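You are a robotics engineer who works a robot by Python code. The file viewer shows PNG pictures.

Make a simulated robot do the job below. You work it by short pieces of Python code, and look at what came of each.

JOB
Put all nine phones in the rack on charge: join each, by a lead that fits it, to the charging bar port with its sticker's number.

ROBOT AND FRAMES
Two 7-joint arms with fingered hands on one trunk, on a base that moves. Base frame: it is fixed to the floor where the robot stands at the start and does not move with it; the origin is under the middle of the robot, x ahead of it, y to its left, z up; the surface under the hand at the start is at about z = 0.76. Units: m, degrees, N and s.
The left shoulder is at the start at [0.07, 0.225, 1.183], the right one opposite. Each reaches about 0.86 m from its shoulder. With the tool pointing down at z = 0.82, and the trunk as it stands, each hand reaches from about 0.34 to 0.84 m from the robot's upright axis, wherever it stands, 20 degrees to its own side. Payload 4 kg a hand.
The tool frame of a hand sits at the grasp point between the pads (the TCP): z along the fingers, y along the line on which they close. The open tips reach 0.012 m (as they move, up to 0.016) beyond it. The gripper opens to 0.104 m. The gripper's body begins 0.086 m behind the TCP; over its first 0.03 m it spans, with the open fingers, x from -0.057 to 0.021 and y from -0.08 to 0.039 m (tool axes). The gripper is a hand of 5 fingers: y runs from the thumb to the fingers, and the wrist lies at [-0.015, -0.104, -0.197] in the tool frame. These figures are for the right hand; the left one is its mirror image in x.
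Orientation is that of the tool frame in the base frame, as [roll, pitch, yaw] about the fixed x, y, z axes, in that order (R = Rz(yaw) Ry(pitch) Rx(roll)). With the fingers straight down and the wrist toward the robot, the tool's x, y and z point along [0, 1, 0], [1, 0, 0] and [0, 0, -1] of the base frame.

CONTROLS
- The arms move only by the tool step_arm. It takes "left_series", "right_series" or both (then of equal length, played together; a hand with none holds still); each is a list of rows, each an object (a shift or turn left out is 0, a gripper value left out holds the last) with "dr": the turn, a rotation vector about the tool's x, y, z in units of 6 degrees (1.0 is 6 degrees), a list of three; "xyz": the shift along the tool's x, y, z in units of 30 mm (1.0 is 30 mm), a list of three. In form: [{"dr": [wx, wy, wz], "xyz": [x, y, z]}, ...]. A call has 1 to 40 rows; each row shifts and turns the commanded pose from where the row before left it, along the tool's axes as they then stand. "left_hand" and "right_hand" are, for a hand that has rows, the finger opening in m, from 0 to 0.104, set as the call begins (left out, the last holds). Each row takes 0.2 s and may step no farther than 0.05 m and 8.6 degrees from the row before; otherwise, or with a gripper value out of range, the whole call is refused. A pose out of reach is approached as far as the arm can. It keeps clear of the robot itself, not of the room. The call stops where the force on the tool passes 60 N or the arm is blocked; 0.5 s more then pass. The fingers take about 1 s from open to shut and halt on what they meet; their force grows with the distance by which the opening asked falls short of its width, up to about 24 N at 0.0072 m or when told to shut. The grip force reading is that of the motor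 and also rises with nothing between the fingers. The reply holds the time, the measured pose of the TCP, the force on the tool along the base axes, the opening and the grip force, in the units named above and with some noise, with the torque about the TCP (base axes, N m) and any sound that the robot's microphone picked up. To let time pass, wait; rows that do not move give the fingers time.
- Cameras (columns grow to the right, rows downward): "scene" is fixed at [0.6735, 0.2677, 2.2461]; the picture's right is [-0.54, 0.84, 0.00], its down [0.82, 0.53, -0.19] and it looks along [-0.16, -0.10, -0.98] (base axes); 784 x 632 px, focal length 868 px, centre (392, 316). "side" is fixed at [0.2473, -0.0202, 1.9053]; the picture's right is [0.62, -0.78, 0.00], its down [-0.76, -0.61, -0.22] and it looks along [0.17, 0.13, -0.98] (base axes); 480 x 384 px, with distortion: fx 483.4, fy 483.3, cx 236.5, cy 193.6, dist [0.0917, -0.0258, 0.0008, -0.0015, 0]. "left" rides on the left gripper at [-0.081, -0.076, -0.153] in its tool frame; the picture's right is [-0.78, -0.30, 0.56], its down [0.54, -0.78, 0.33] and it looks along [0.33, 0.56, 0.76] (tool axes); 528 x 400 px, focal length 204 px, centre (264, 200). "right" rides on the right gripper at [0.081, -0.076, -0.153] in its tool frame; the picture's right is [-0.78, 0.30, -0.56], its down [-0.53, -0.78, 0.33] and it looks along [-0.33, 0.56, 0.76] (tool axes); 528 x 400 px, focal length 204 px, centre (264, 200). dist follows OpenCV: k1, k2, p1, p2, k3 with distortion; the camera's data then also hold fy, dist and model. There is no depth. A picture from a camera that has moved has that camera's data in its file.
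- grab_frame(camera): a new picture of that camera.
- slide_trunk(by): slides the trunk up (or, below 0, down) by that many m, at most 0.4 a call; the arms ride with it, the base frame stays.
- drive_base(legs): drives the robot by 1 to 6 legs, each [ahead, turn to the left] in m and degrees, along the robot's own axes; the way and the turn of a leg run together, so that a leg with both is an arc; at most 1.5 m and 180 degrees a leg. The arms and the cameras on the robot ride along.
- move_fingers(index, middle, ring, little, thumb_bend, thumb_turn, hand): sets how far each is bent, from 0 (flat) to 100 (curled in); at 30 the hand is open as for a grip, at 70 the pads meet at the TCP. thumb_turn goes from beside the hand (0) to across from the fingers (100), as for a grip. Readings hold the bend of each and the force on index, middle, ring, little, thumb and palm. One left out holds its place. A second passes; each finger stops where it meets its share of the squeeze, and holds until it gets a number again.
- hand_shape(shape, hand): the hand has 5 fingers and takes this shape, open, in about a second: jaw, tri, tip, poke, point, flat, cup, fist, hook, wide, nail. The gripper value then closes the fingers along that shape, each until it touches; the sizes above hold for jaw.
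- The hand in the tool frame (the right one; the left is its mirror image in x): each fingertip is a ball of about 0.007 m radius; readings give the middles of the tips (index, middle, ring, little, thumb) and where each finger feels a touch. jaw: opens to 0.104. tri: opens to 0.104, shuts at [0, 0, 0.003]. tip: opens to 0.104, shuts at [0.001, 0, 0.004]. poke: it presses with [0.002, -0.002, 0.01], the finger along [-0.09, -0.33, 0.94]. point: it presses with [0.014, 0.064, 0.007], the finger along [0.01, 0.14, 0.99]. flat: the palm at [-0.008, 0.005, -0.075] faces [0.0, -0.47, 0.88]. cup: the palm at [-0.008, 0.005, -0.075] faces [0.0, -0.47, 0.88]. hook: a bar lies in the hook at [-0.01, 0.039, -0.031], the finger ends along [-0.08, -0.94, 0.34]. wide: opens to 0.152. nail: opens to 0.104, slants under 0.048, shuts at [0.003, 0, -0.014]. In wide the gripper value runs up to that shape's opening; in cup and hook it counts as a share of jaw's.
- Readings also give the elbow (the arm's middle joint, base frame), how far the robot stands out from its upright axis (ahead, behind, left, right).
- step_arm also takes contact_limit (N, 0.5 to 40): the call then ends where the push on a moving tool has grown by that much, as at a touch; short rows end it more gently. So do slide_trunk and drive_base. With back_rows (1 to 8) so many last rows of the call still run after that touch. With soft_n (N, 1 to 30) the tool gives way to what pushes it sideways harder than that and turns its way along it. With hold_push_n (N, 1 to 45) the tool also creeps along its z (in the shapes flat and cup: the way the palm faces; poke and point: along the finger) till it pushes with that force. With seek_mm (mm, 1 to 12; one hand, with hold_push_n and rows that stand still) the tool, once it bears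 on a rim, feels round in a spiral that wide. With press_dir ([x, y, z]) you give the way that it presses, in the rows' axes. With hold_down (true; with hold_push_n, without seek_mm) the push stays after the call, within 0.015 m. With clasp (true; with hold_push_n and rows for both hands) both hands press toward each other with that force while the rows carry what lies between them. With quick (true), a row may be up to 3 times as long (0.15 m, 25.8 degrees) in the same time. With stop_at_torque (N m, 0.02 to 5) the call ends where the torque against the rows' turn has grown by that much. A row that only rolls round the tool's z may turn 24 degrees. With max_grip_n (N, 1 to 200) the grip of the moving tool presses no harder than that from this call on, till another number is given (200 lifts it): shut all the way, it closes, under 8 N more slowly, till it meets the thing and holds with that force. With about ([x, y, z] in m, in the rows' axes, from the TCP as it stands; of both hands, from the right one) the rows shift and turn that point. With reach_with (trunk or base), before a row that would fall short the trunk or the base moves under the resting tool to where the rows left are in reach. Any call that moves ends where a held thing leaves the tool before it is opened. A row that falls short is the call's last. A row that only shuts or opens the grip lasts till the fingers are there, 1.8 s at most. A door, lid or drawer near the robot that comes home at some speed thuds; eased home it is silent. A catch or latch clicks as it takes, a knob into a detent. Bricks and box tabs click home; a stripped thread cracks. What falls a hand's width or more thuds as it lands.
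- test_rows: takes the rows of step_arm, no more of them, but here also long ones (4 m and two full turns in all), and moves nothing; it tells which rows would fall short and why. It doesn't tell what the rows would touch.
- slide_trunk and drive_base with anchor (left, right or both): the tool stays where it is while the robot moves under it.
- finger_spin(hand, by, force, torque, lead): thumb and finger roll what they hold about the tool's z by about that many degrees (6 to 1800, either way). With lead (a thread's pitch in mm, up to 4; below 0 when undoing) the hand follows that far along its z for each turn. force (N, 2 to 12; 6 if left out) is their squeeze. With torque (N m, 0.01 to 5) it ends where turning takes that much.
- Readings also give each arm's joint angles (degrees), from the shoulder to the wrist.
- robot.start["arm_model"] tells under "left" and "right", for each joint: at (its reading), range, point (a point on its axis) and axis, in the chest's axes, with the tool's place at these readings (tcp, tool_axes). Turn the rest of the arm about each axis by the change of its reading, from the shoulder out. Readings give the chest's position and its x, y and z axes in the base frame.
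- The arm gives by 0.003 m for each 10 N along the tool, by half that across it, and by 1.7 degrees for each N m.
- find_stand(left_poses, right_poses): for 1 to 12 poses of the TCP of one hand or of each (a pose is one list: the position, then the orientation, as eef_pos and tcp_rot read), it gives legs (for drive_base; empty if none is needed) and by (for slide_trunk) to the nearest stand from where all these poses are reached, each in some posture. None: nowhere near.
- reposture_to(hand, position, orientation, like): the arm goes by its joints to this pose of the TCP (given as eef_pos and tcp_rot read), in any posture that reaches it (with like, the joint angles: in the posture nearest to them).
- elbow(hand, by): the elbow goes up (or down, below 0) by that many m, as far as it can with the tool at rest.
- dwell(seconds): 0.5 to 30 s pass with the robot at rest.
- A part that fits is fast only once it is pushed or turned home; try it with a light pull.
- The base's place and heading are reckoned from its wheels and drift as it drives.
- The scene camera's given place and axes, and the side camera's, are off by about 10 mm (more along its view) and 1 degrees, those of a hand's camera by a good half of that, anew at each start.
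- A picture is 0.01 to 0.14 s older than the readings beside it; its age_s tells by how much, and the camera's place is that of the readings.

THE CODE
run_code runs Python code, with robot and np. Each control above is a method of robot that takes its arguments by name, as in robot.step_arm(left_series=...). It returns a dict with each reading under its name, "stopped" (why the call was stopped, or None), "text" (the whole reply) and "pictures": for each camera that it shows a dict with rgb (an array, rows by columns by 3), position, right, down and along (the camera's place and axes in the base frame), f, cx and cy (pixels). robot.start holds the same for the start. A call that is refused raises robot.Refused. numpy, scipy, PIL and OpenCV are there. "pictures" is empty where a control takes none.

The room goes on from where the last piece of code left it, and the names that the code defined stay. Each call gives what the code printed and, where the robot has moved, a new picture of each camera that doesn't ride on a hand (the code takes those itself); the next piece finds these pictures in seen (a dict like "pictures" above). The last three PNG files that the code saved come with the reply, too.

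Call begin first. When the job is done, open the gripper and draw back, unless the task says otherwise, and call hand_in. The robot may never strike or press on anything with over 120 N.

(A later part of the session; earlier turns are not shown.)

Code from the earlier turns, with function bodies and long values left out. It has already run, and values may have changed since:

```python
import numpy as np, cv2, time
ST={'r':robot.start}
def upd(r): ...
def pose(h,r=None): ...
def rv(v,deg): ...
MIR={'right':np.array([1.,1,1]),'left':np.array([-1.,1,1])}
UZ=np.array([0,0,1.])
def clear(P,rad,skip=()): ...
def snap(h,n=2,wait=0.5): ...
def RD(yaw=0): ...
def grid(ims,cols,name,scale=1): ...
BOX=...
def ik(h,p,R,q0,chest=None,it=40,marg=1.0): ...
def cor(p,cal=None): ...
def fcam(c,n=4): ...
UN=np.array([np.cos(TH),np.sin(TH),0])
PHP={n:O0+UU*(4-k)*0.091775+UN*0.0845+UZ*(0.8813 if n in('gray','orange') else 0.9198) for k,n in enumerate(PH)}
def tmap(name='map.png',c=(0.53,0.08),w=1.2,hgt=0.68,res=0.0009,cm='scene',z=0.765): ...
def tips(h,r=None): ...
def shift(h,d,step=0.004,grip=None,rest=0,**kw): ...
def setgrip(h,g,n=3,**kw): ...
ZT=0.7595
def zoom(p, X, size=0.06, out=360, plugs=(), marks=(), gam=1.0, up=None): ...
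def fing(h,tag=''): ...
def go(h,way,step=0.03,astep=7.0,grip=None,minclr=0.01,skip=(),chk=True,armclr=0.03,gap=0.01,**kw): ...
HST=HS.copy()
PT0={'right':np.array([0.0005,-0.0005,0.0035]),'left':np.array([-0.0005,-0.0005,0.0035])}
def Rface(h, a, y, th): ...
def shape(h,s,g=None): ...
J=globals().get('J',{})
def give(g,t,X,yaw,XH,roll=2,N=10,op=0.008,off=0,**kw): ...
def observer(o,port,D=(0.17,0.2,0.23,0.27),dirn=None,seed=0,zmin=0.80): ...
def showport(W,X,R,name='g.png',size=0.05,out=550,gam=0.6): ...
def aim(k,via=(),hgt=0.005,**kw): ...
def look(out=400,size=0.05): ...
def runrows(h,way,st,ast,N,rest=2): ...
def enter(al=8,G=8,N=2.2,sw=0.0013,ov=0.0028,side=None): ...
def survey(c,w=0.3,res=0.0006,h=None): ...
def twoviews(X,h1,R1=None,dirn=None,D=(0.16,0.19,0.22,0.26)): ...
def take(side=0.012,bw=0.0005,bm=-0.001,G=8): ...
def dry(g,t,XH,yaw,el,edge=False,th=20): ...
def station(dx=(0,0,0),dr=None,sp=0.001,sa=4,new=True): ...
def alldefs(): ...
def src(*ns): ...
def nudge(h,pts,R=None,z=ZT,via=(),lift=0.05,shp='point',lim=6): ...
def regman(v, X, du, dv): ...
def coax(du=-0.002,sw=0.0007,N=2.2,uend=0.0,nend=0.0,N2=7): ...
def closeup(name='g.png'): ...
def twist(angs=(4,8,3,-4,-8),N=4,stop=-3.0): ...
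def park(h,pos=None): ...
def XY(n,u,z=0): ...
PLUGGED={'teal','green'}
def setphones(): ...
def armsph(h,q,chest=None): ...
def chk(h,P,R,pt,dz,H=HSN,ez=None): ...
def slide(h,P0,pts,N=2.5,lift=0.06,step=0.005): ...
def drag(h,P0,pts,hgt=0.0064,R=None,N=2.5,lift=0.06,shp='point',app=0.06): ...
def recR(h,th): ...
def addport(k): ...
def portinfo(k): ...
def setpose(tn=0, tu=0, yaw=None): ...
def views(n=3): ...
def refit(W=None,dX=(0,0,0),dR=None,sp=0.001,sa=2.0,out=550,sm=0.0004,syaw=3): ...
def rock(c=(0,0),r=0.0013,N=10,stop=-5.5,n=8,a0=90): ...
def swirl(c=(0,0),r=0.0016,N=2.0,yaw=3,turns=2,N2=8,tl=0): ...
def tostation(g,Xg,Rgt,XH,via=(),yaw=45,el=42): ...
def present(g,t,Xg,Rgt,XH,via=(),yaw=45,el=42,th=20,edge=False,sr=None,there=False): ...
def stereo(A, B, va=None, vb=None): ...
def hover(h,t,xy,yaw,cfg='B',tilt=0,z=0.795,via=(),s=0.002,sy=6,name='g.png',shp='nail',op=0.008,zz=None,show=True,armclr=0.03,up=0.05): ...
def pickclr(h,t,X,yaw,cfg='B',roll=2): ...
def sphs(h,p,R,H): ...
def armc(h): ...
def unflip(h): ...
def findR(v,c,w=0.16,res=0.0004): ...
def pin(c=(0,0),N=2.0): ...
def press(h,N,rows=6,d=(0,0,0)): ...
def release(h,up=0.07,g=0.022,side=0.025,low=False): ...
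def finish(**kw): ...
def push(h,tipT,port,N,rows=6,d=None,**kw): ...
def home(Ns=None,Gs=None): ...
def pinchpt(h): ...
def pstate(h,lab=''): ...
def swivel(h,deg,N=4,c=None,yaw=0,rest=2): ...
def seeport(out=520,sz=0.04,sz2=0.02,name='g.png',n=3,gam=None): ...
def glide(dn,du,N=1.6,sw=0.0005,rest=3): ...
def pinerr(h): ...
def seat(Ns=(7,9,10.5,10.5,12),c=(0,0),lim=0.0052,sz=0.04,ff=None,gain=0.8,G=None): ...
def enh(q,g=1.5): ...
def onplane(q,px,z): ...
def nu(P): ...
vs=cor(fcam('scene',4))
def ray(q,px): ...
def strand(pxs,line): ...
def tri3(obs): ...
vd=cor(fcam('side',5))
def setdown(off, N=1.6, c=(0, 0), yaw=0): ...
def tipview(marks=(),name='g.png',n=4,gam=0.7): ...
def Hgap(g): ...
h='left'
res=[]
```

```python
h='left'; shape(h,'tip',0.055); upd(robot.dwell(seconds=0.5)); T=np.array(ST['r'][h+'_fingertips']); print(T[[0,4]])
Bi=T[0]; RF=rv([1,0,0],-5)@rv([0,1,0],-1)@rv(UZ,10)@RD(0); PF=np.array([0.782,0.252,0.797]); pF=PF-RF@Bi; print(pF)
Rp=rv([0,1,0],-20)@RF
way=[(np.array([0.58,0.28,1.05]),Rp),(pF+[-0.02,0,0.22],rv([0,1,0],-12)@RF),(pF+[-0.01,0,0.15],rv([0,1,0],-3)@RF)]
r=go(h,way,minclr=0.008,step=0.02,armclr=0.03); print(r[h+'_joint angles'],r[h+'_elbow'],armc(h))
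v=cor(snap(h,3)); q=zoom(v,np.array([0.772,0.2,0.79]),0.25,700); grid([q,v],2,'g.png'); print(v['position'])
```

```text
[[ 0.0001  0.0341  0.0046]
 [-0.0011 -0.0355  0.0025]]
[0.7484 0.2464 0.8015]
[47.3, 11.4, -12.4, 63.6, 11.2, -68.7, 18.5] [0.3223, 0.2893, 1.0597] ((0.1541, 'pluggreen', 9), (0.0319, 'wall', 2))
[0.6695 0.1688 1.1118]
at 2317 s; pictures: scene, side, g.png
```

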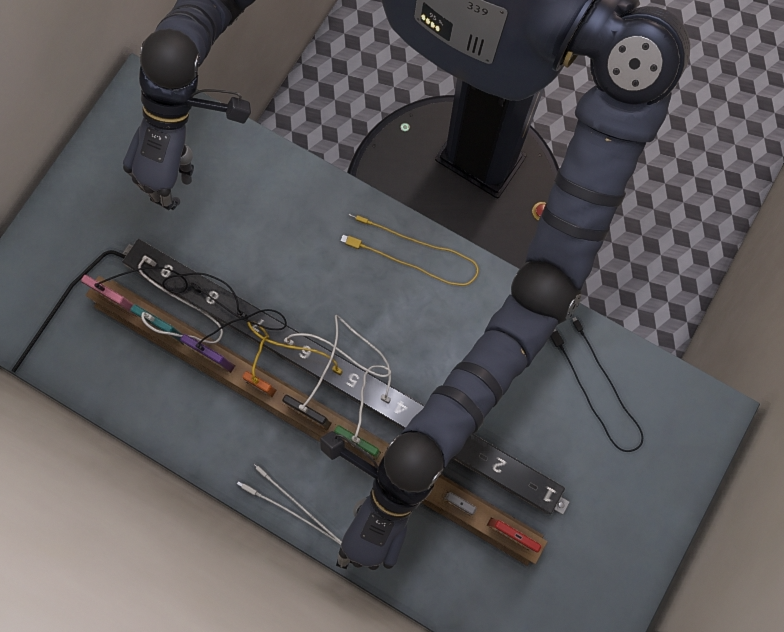

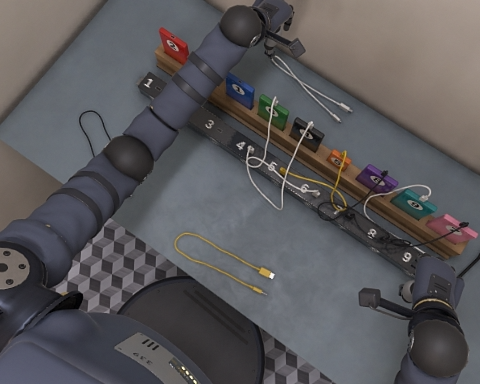

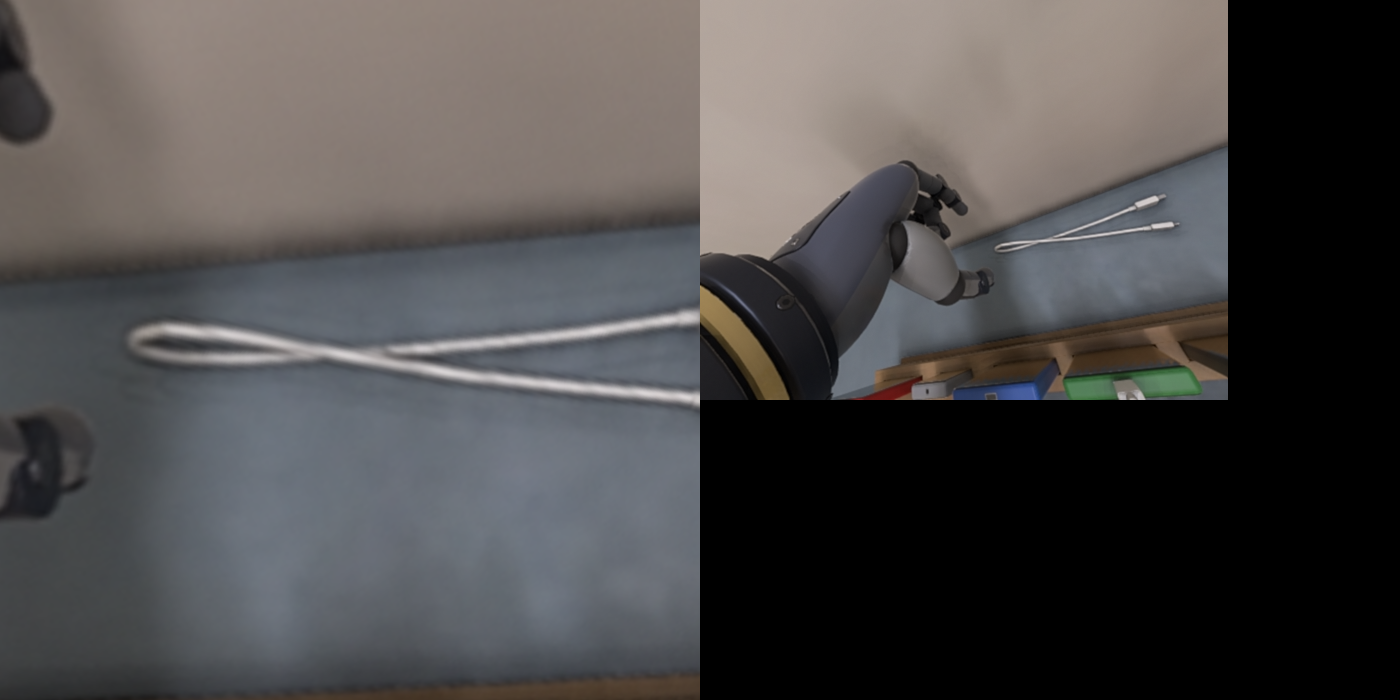

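```python
qd0=zoom(vd,np.array([0.777,0.17,0.78]),0.3,600); qs0=zoom(vs,np.array([0.777,0.17,0.78]),0.3,600,up=[1,0,0])
n=np.cross(ray(qs0,(85,300)),ray(qs0,(490,345)))
for px in ((132,343),(150,331),(175,327),(230,333),(300,347)):
    d=ray(q,px); print((q['position']+d*(n@(qs0['position']-q['position'])/(n@d))).round(4))
print(onplane(q,(230,360),ZT+0.002),onplane(q,(100,277),ZT),onplane(q,(500,237),ZT))
r=upd(robot.slide_trunk(by=-0.08,contact_limit=5)); print(r['stopped'],pose(h)[0],r['chest position'],armc(h),armc('right'))
r=go(h,(pF+[-0.002,0,0.04],RF),minclr=0.004,step=0.008,armclr=0.025,contact_limit=3); print(r[h+'_joint angles'],r[h+'_elbow'],armc(h),tips(h)[[0,4]])
v=cor(snap(h,3)); q=zoom(v,np.array([0.765,0.25,0.81]),0.14,600); grid([q,v],2,'g.png')
```

```text
[0.7753 0.2784 0.7949]
[0.7723 0.2651 0.816 ]
[0.7705 0.2541 0.8244]
[0.7688 0.2363 0.8215]
[0.7675 0.2151 0.8084]
[0.7782 0.2499 0.7615] [0.8162 0.3062 0.7595] [0.827  0.1425 0.7595]
None [0.7406 0.247  0.8722] [0.0008, -0.0004, 1.186] ((0.0895, 'pluggreen', 10), (0.0303, 'wall', 2)) ((0.1148, 'table', 2), (0.1046, 'port8', 0))
[49.1, 10.6, -13.6, 55.4, 11.8, -65.4, 17.4] [0.3281, 0.2797, 0.987] ((0.0704, 'blue', 9), (0.0245, 'wall', 2)) [[0.7781 0.2533 0.838 ]
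 [0.7098 0.2401 0.8398]]
at 2324 s; pictures: scene, side, g.png
```

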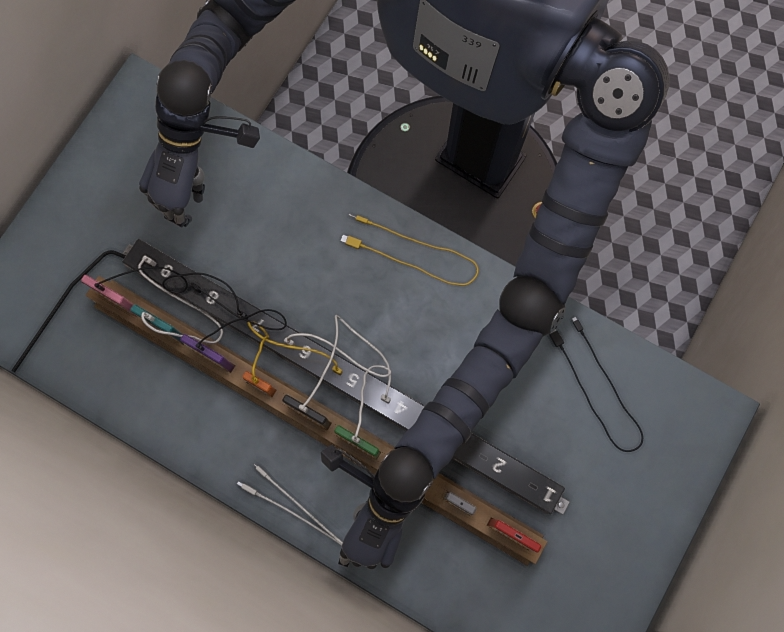

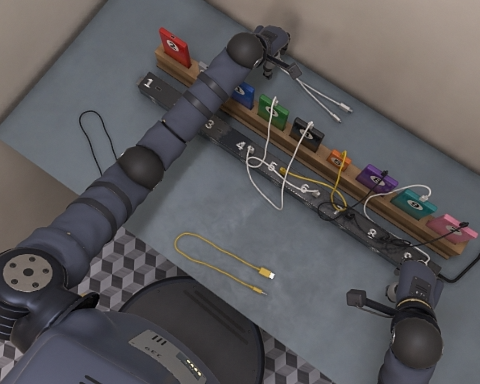

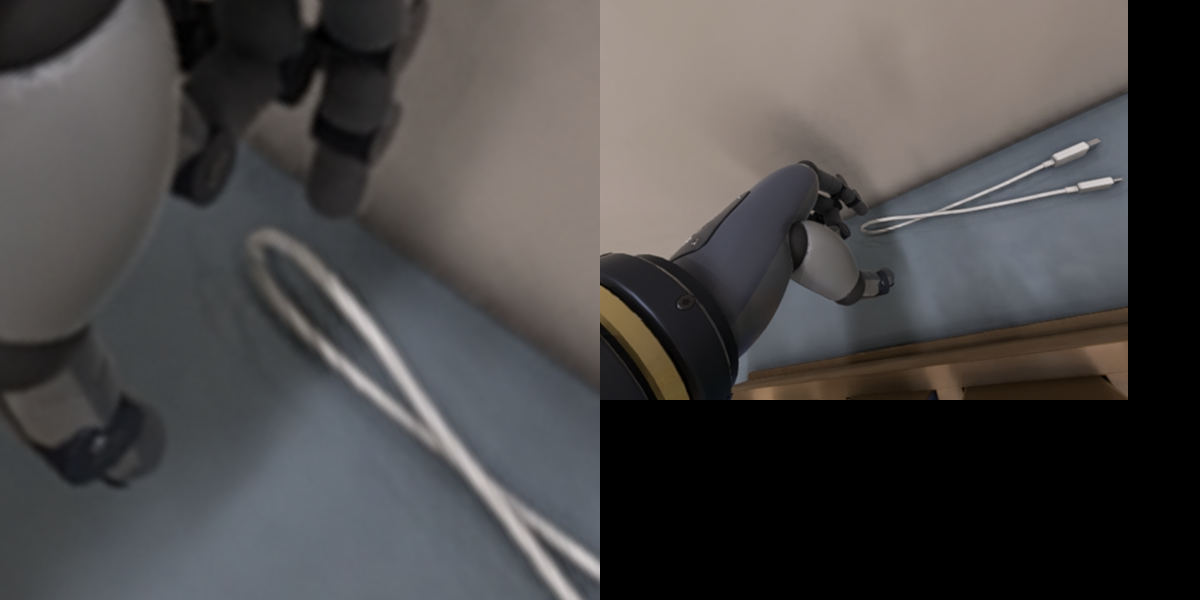

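```python
for px in ((252,245),(270,234),(300,250),(335,285),(385,350)):
    d=ray(q,px); print((q['position']+d*(n@(qs0['position']-q['position'])/(n@d))).round(4))
r=go(h,[(pF+[0.001,0,0.03],RF),(pF+[0.001,0,-0.004],RF)],minclr=0.004,step=0.006,armclr=0.02,contact_limit=3); print(r['stopped'],r[h+'_ft_force'],r[h+'_elbow'],armc(h),tips(h)[[0,4]])
v=cor(snap(h,3)); q=zoom(v,np.array([0.765,0.25,0.80]),0.12,600); grid([q,v],2,'g.png')
```

```text
[0.7753 0.2775 0.7934]
[0.773  0.2678 0.8105]
[0.7712 0.2559 0.818 ]
[0.7699 0.2436 0.8181]
[0.7686 0.2266 0.8109]
!! arm near (0.0314, 'blue', 10)
None [0.1, -0.3, -0.5] [0.3313, 0.2723, 0.9869] ((0.0314, 'blue', 10), (0.0177, 'wall', 2)) [[0.7848 0.2507 0.7928]
 [0.7165 0.2374 0.7951]]
at 2327 s; pictures: scene, side, g.png
```

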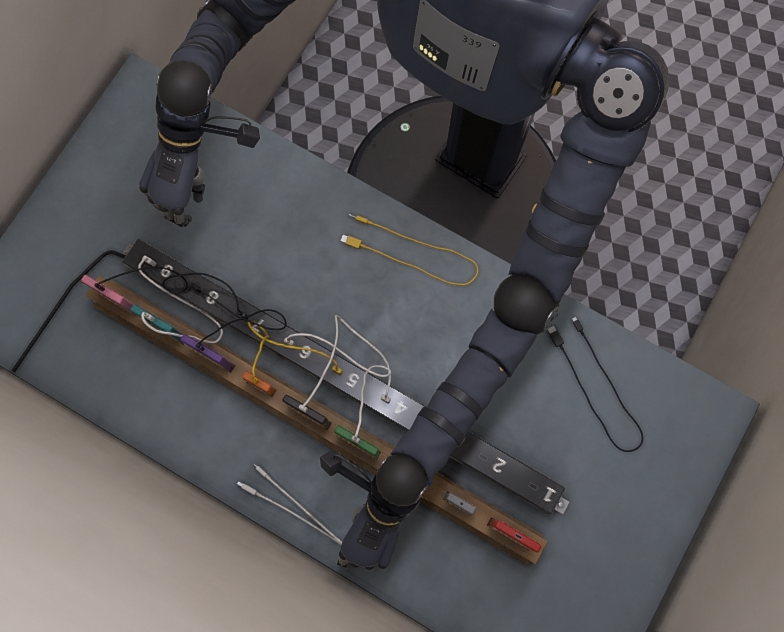

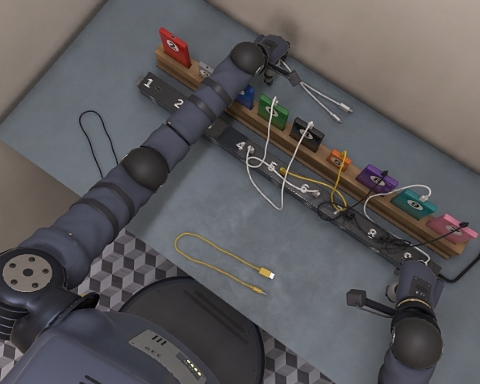

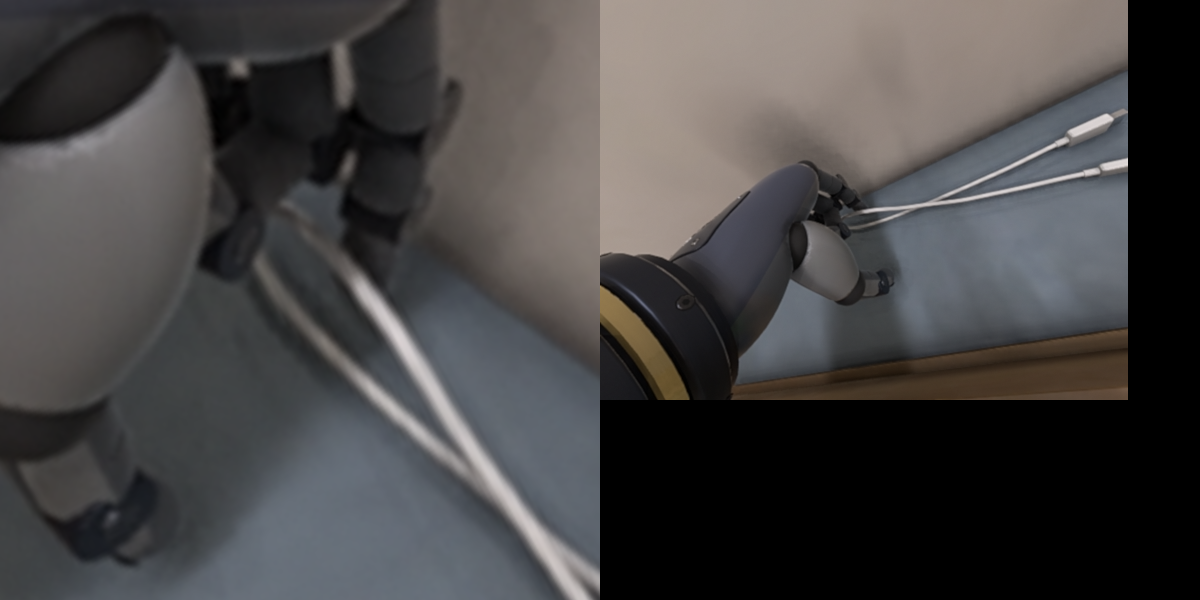

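```python
r=setgrip(h,0.028,4); v1=cor(snap(h,2,0))
r=shift(h,[0.003,0,-0.003],0.002,contact_limit=3)
r=setgrip(h,0.0,6,max_grip_n=8); fing(h)
v2=cor(snap(h,3,0)); grid([zoom(v,np.array([0.755,0.245,0.80]),0.10,600,gam=0.7) for v in (v1,v2)],2,'g.png')
```

```text
t 2332.5 gap 0.0002 ff [0.0, 0.0, 0.0, 0.0, 0.1, 0.0] F [-0.4, 1.0, 0.8] tips [-0.0037, 0.0035, 0.0037] [0.0011, -0.005, 0.0042] touch None pos [0.7542, 0.2451, 0.794] stop None []
at 2333 s; pictures: scene, side, g.png
```

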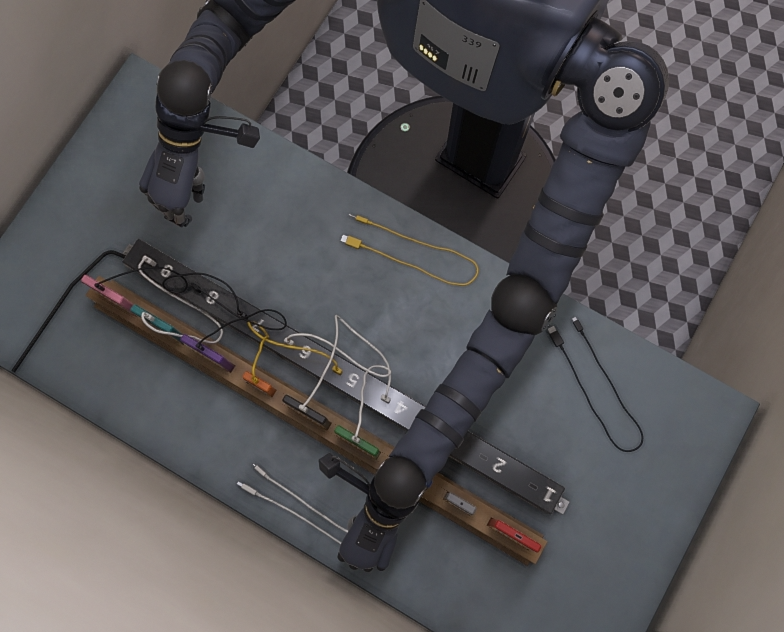

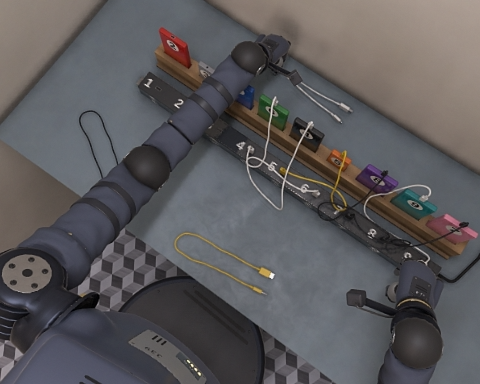

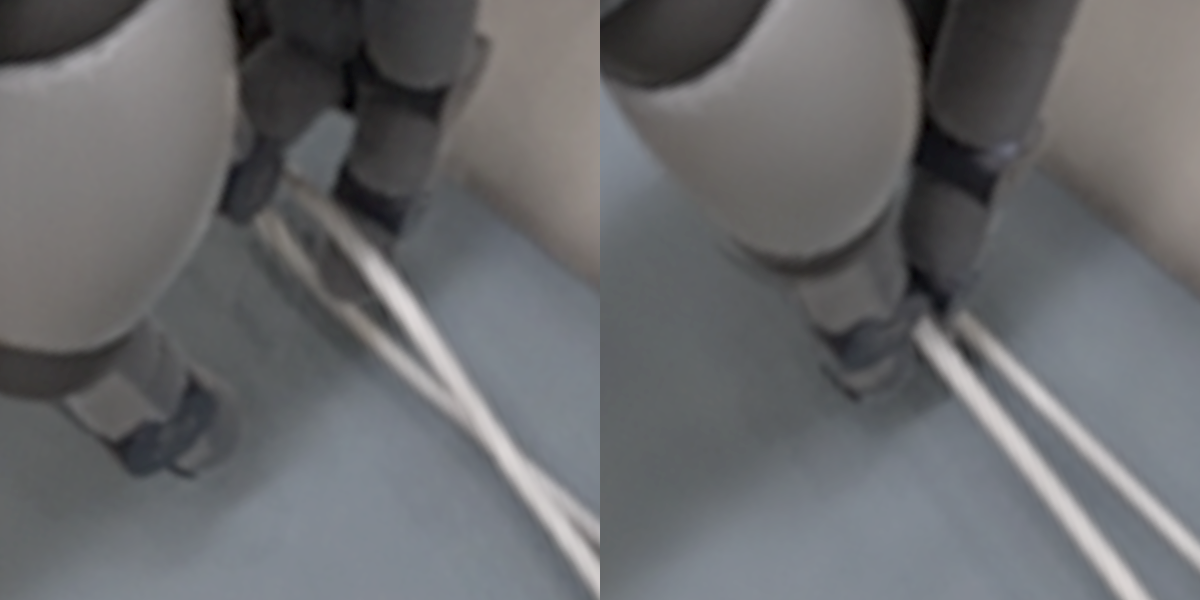

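```python
r=go(h,(pose(h)[0]+[-0.008,0,0.06],pose(h)[1]),minclr=0.002,step=0.005,armclr=0.02); fing(h)
v2=cor(snap(h,3,0)); vd=cor(fcam('side',3)); P=pose(h)[0]
grid([zoom(v2,P+[0,-0.03,-0.02],0.2,600,gam=0.7),zoom(vd,P+[0,-0.05,-0.04],0.3,600)],2,'g.png')
```

```text
t 2335.7 gap 0.0002 ff [0.1, 0.1, 0.0, 0.1, 0.0, 0.0] F [-0.1, 0.1, 0.3] tips [-0.0021, 0.0035, 0.0037] [0.0011, -0.005, 0.0042] touch None pos [0.7449, 0.2466, 0.8551] stop None []
at 2336 s; pictures: scene, side, g.png
```

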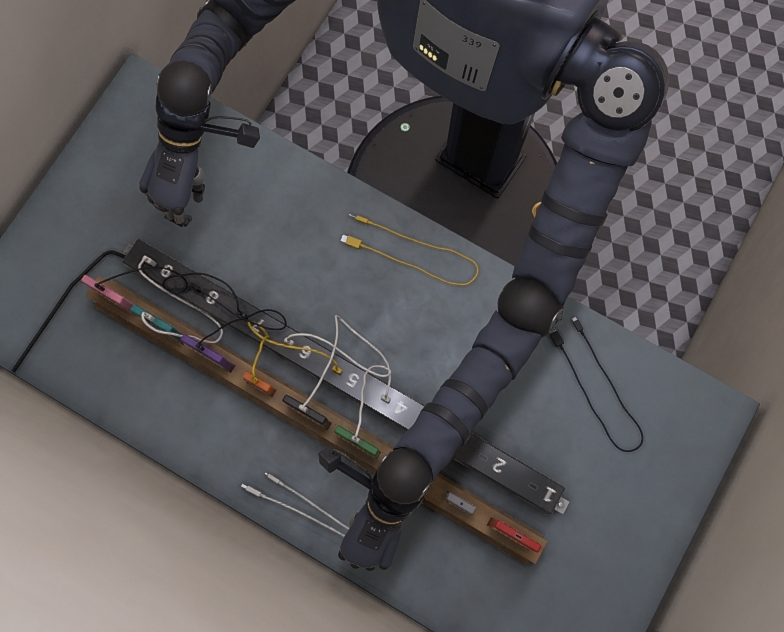

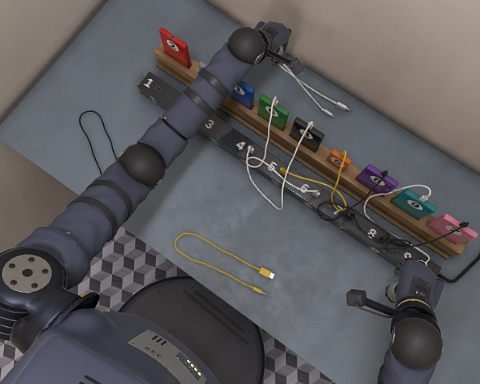

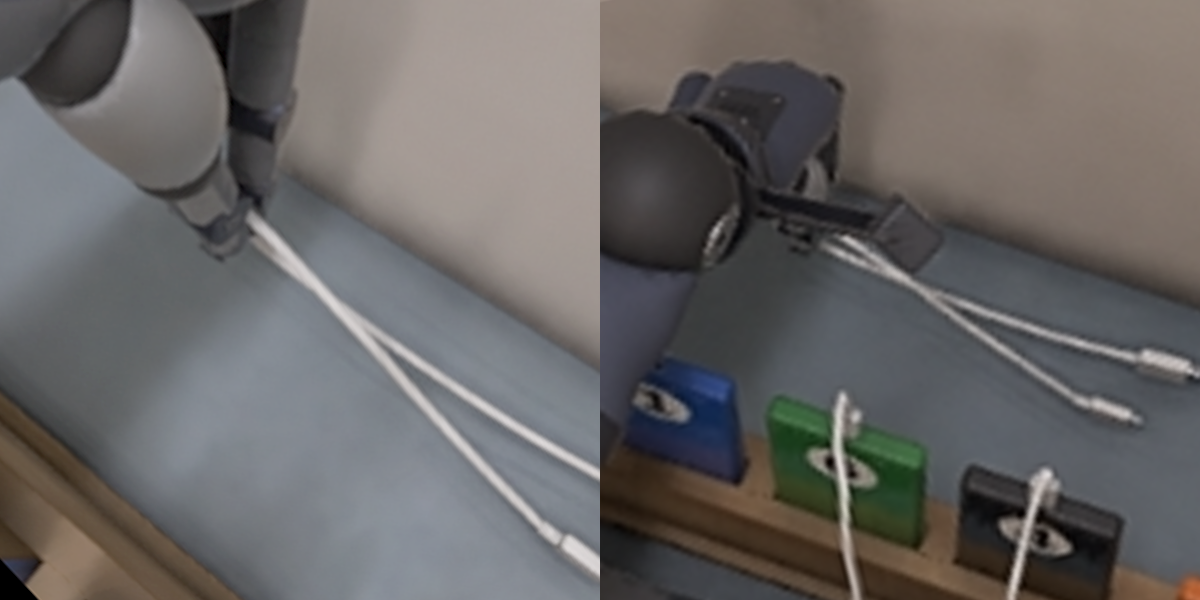

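```python
r=upd(robot.slide_trunk(by=0.12,contact_limit=5)); fing(h); print(r['trunk travel left (down, up)'])
v1=cor(snap(h,2,0)); P1=pose(h)[0]
r=upd(robot.slide_trunk(by=0.12,contact_limit=5)); fing(h); print(r['trunk travel left (down, up)'])
v2=cor(snap(h,2,0.5)); vd=cor(fcam('side',3)); P=pose(h)[0]
grid([zoom(v1,P1+[0,-0.03,-0.08],0.35,500,gam=0.7),zoom(v2,P+[0,-0.02,-0.12],0.35,500,gam=0.7),zoom(vd,P+[0,-0.03,-0.14],0.45,500)],3,'g.png')
```

```text
t 2343.7 gap 0.0002 ff [0.0, 0.0, 0.1, 0.0, 0.0, 0.0] F [0.2, 0.0, 0.7] tips [-0.0021, 0.0035, 0.0037] [0.0011, -0.005, 0.0042] touch None pos [0.7464, 0.2453, 0.974] stop None []
[-0.8, 0.14]
 t 2351.9 gap 0.0002 ff [0.0, 0.1, 0.1, 0.0, 0.1, 0.1] F [0.0, -0.7, 0.2] tips [-0.0021, 0.0035, 0.0037] [0.0011, -0.005, 0.0042] touch None pos [0.7446, 0.2445, 1.095] stop None []
[-0.92, 0.02]
at 2353 s; pictures: scene, side, g.png
```

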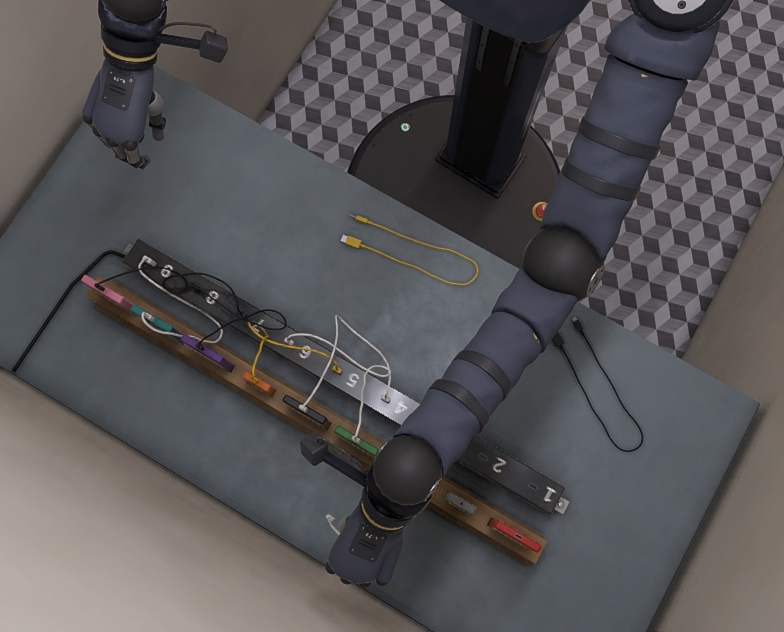

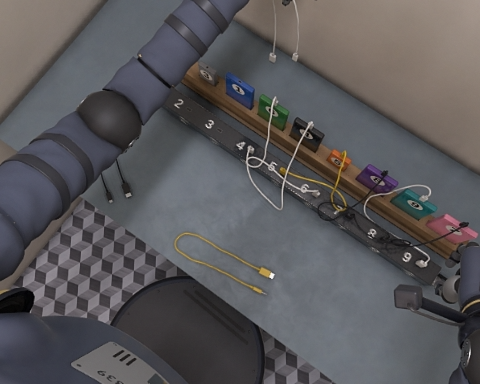

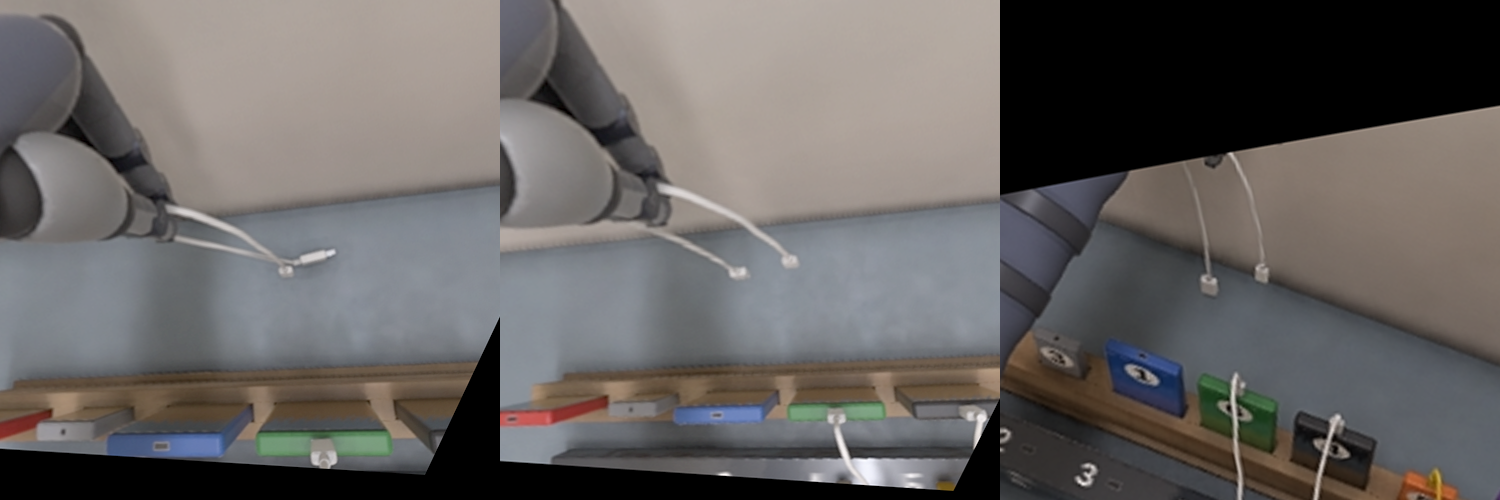

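```python
qa=zoom(v2,P+[0,-0.02,-0.12],0.35,500); qb=zoom(vd,P+[0,-0.03,-0.14],0.45,500)
XA,e=tri3([(qa,(238,273)),(qb,(208,287))]); XS,e2=tri3([(qa,(290,261)),(qb,(261,274))]); print(XA.round(3),e,XS.round(3),e2,P)
zt=P[2]+(0.975-(XA[2]-0.025)); print('ring z',zt)
R1=rv([0,1,0],-18)@RF
r=go(h,[(np.array([0.742,0.25,zt]),R1)],step=0.012,astep=3,minclr=0.004); print(r[h+'_joint angles'])
v2=cor(snap(h,2,1.0)); vd=cor(fcam('side',2)); vs=cor(fcam('scene',2)); P=pose(h)[0]
qa=zoom(v2,P+[0,-0.02,-0.14],0.35,500,gam=0.7); qb=zoom(vd,P+[0,-0.03,-0.2],0.45,500); grid([qa,qb],2,'g.png')
```

```text
[0.75  0.264 0.836] [np.float64(1.0), np.float64(1.0)] [0.746 0.203 0.917] [np.float64(0.5), np.float64(0.5)] [0.7447 0.2445 1.095 ]
ring z 1.2585123950075996
[50.2, 15.4, -12.3, 81.0, 12.4, -73.5, 21.0]
at 2357 s; pictures: scene, side, g.png
```

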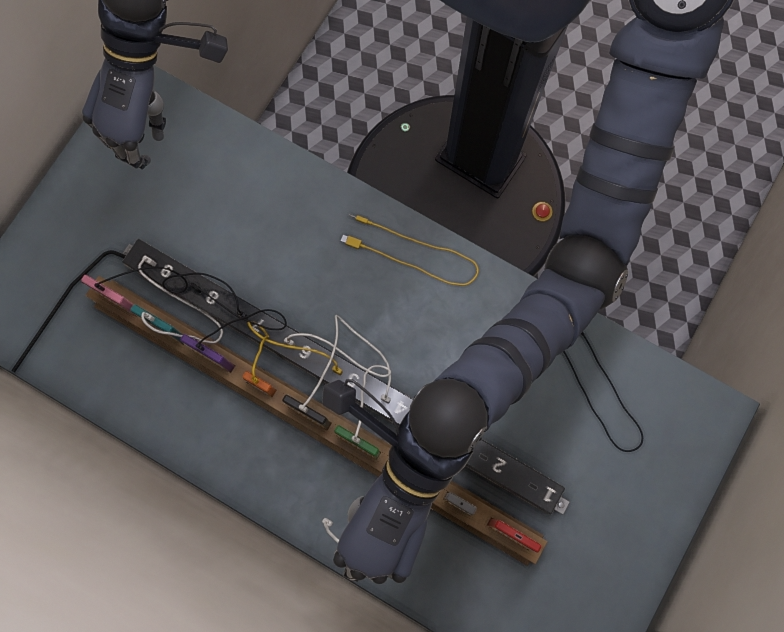

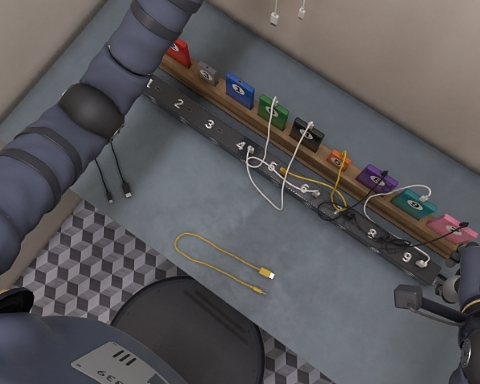

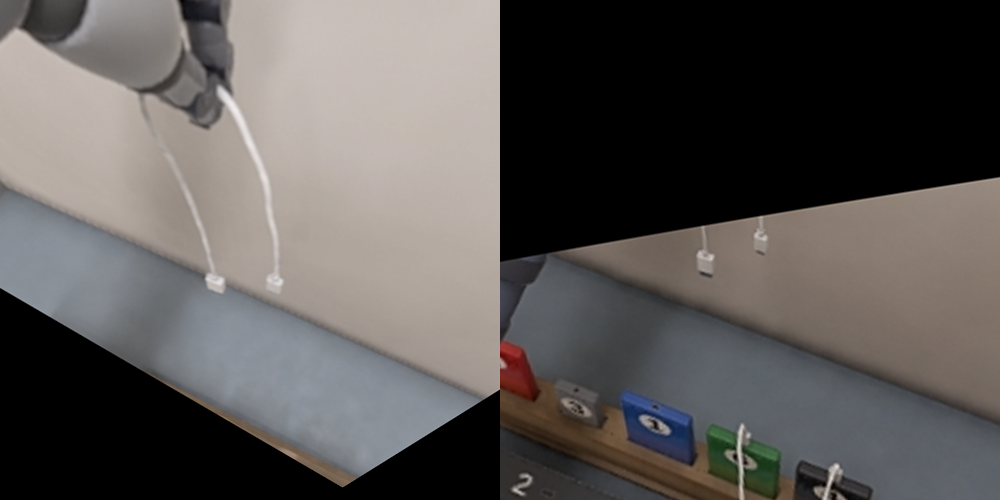

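```python
PL0=set(PLUGGED); PLUGGED|={'red'}; setphones()
for th in (5,10,15):
    R=Rface('left',-UZ,UN,th); R=R if R[0,1]>0 else Rface('left',-UZ,-UN,th)
    for k,hh in (('gray',0.0145),('blue',0.012)):
        p=PHP[k]+UZ*hh-R@PT0['left']; A,ra=sphs('left',p,R,HST); print(th,k,R[:,2].round(2),clear(A,ra,(k,)))
PLUGGED.clear(); PLUGGED|=PL0; BOX.pop('plugred'); setphones()
RL=rv([1,0,0],-10)@rv(UZ,-85)@RD(0); print(RL.round(2))
for z,dz in ((1.25,0.16),(1.05,0),(0.9,0),(0.79,0)):
    for y in (0.1,0.2,0.35):
        p=np.array([0.39,y,z]); q,e=ik(h,p-[0,0,dz],RL,ST['r'][h+'_joint angles'],it=80); print(z,y,q.round(),round(e,4))
```

```text
5 gray [ 0.   -0.09 -1.  ] (0.0176, 'red', 7)
5 blue [ 0.   -0.09 -1.  ] (0.0418, 'green', 0)
10 gray [ 0.01 -0.17 -0.98] (0.0133, 'red', 8)
10 blue [ 0.01 -0.17 -0.98] (0.0418, 'green', 0)
15 gray [ 0.01 -0.26 -0.97] (0.0073, 'plugred', 9)
15 blue [ 0.01 -0.26 -0.97] (0.0418, 'green', 0)
[[ 1.    0.09  0.  ]
 [ 0.09 -0.98 -0.17]
 [-0.02  0.17 -0.98]]
1.25 0.1 [ 13.  33. -22. 118.  74. -81. -44.] 0.0
1.25 0.2 [  6.  41.  -8. 115.  86. -84. -57.] 0.0002
1.25 0.35 [  0.  49.   9.  98.  97. -95. -76.] 0.0
1.05 0.1 [ 11.  33. -24. 114.  72. -76. -50.] 0.0
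1.05 0.2 [  4.  41. -11. 110.  84. -80. -62.] 0.0
1.05 0.35 [ -1.  48.   5.  94.  95. -91. -82.] 0.0
0.9 0.1 [  8.  29. -33.  91.  74. -60. -71.] 0.0
0.9 0.2 [  3.  36. -22.  87.  83. -67. -84.] 0.0
0.9 0.35 [   4.   41.   -9.   71.   91.  -81. -103.] 0.0
0.79 0.1 [ 11.  22. -37.  64.  82. -53. -93.] 0.0002
0.79 0.2 [   9.   27.  -27.   60.   87.  -62. -104.] 0.0001
0.79 0.35 [  17.   31.  -17.   35.   90.  -76. -126.] 0.0
at 2357 s; pictures: none, as the robot has not moved
```

```python
r=go(h,[(np.array([0.60,0.28,1.26]),R1),(np.array([0.48,0.27,1.26]),rv(UZ,-30)@rv([0,1,0],-8)@RF),(np.array([0.39,0.16,1.25]),RL)],step=0.012,astep=3,minclr=0.004); print(r[h+'_joint angles'],r[h+'_elbow'])
r=upd(robot.slide_trunk(by=float(1.2645-ST['r']['chest position'][2]),contact_limit=5)); fing(h); print(r['trunk travel left (down, up)'],r['chest position'])
v2=cor(snap(h,2,1.0)); vd=cor(fcam('side',2)); vr=cor(snap('right',2,0)); P=pose(h)[0]
qa=zoom(v2,P+[0,0,-0.18],0.35,500,gam=0.8); qb=zoom(vd,P+[0,0,-0.2],0.35,500); qc=zoom(vr,P+[0,0,-0.2],0.35,500); grid([qa,qb,qc],3,'g.png')
```

```text
[29.7, 38.2, -8.1, 125.0, 93.3, -98.3, -28.2] [0.2164, 0.4267, 1.2074]
 t 2378.0 gap 0.0002 ff [0.1, 0.0, 0.0, 0.0, 0.0, 0.1] F [0.1, 0.2, 0.0] tips [-0.0021, 0.0035, 0.0037] [0.0011, -0.005, 0.0042] touch None pos [0.3892, 0.1608, 1.092] stop None []
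[-0.76, 0.18] [0.0004, -0.0, 1.267]
at 2379 s; pictures: scene, side, g.png
```

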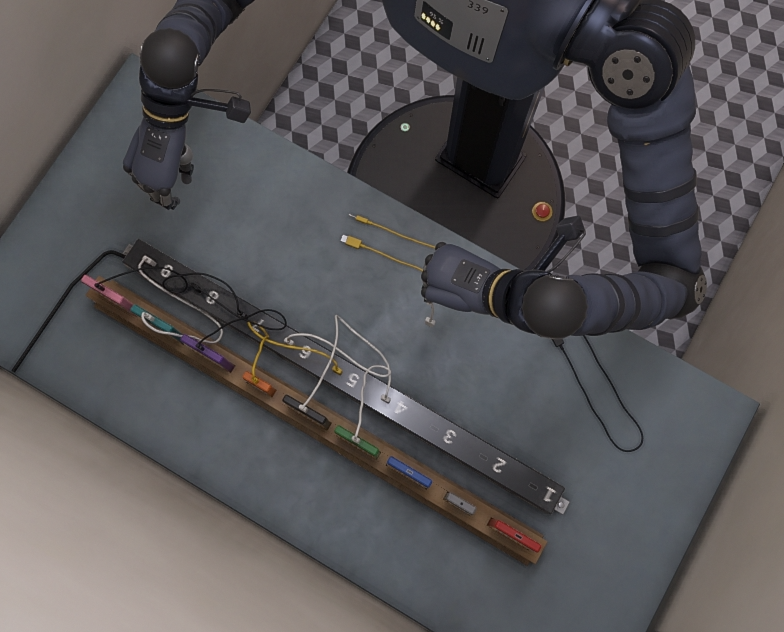

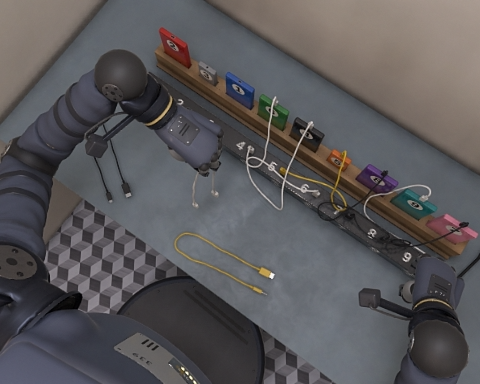

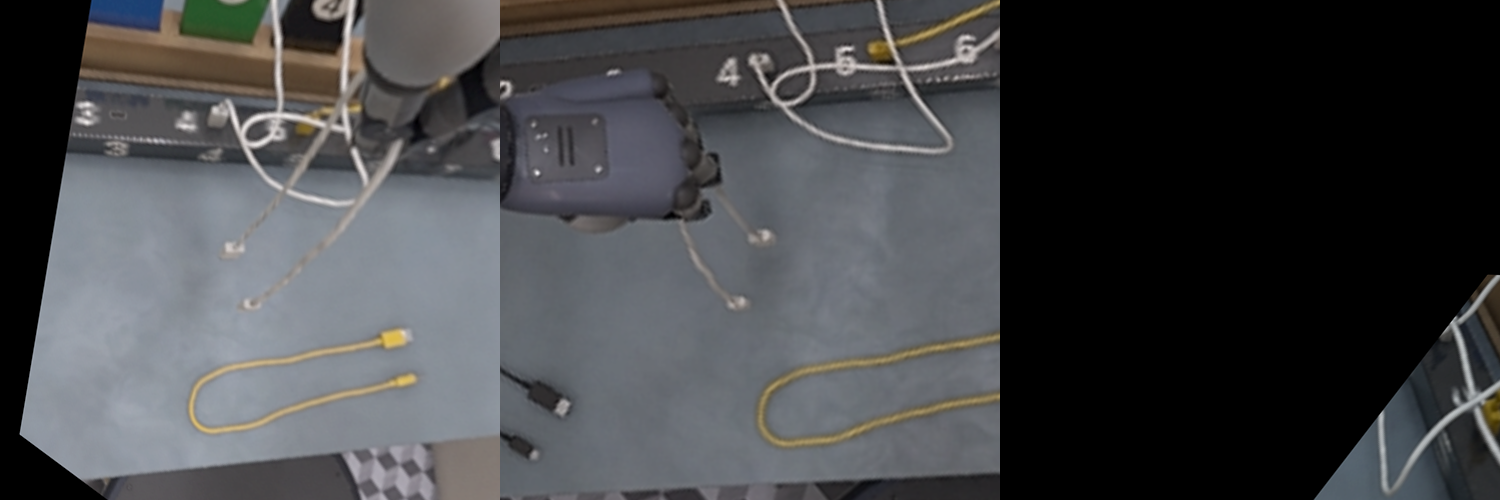

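```python
XA,e=tri3([(qa,(233,249)),(qb,(262,237))]); XS,e2=tri3([(qa,(250,304)),(qb,(237,301))]); print(XA.round(3),e,XS.round(3),e2,P)
oA=XA-P; tipz=XA[2]-0.018
p0=P+np.array([0.395-XA[0],0.03-XA[1],ZT+0.012-tipz]); print(p0)
r=go(h,[(p0,RL)],step=0.008,minclr=0.004); upd(robot.dwell(seconds=1.5))
r=go(h,[(p0+[0.004,0,-0.014],RL),(p0+[0.035,0.01,-0.028],RL),(p0+[0.04,0.03,-0.052],RL),(p0+[0.025,0.085,-0.062],RL)],step=0.005,minclr=0.004)
v2=cor(snap(h,2,0.5)); vd=cor(fcam('side',3)); P=pose(h)[0]; Cc=np.array([0.39,0.08,0.78])
qa=zoom(v2,Cc,0.2,500,gam=0.8); qb=zoom(vd,Cc,0.2,500); grid([qa,qb],2,'g.png'); print(P)
```

```text
[0.404 0.159 0.854] [np.float64(0.4), np.float64(0.4)] [0.35  0.164 0.923] [np.float64(0.4), np.float64(0.4)] [0.3895 0.1609 1.0917]
[0.3804 0.0323 1.0267]
[0.4088 0.1171 0.9654]
at 2393 s; pictures: scene, side, g.png
```

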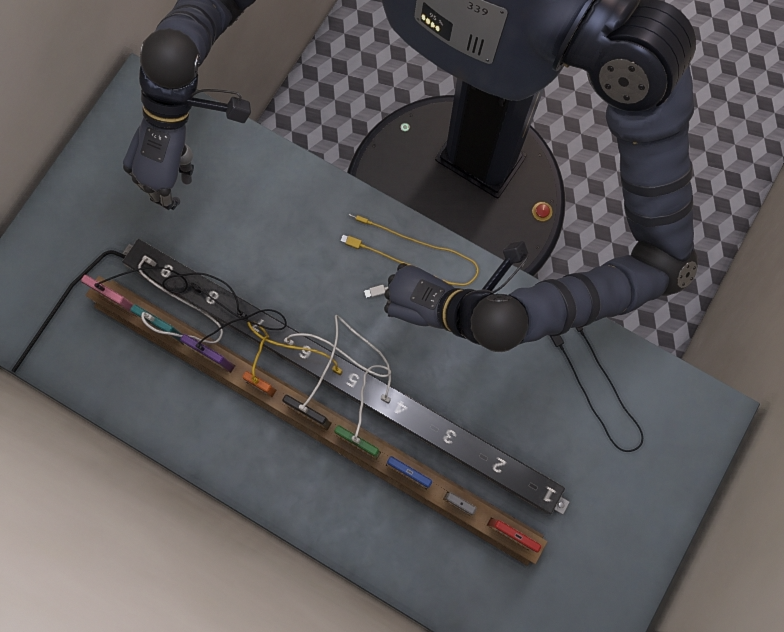

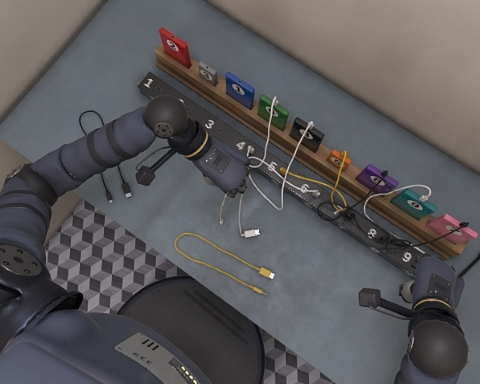

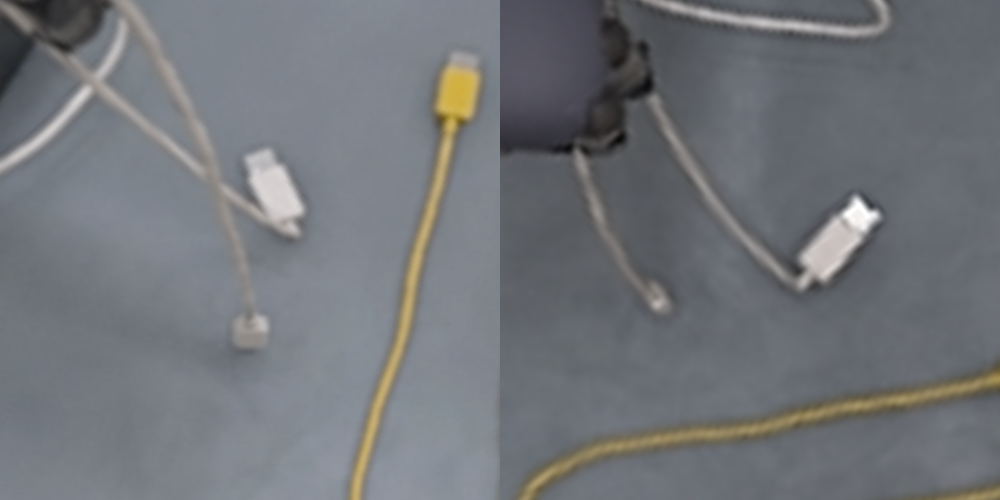

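```python
r=go(h,[(np.array(w),RL) for w in ((0.415,0.15,0.945),(0.42,0.20,0.925),(0.425,0.25,0.89),(0.43,0.295,0.84),(0.43,0.315,0.785))],step=0.006,minclr=0.004,skip=('table',))
print(armc(h))
r=setgrip(h,0.04,5); r=shift(h,[0,0,0.10],0.01)
survey((0.39,0.18),0.36,0.0006,'left')
```

```text
((0.1353, 'red', 11), (0.0433, 'bar', 8))
at 2408 s; pictures: scene, side, g.png
```

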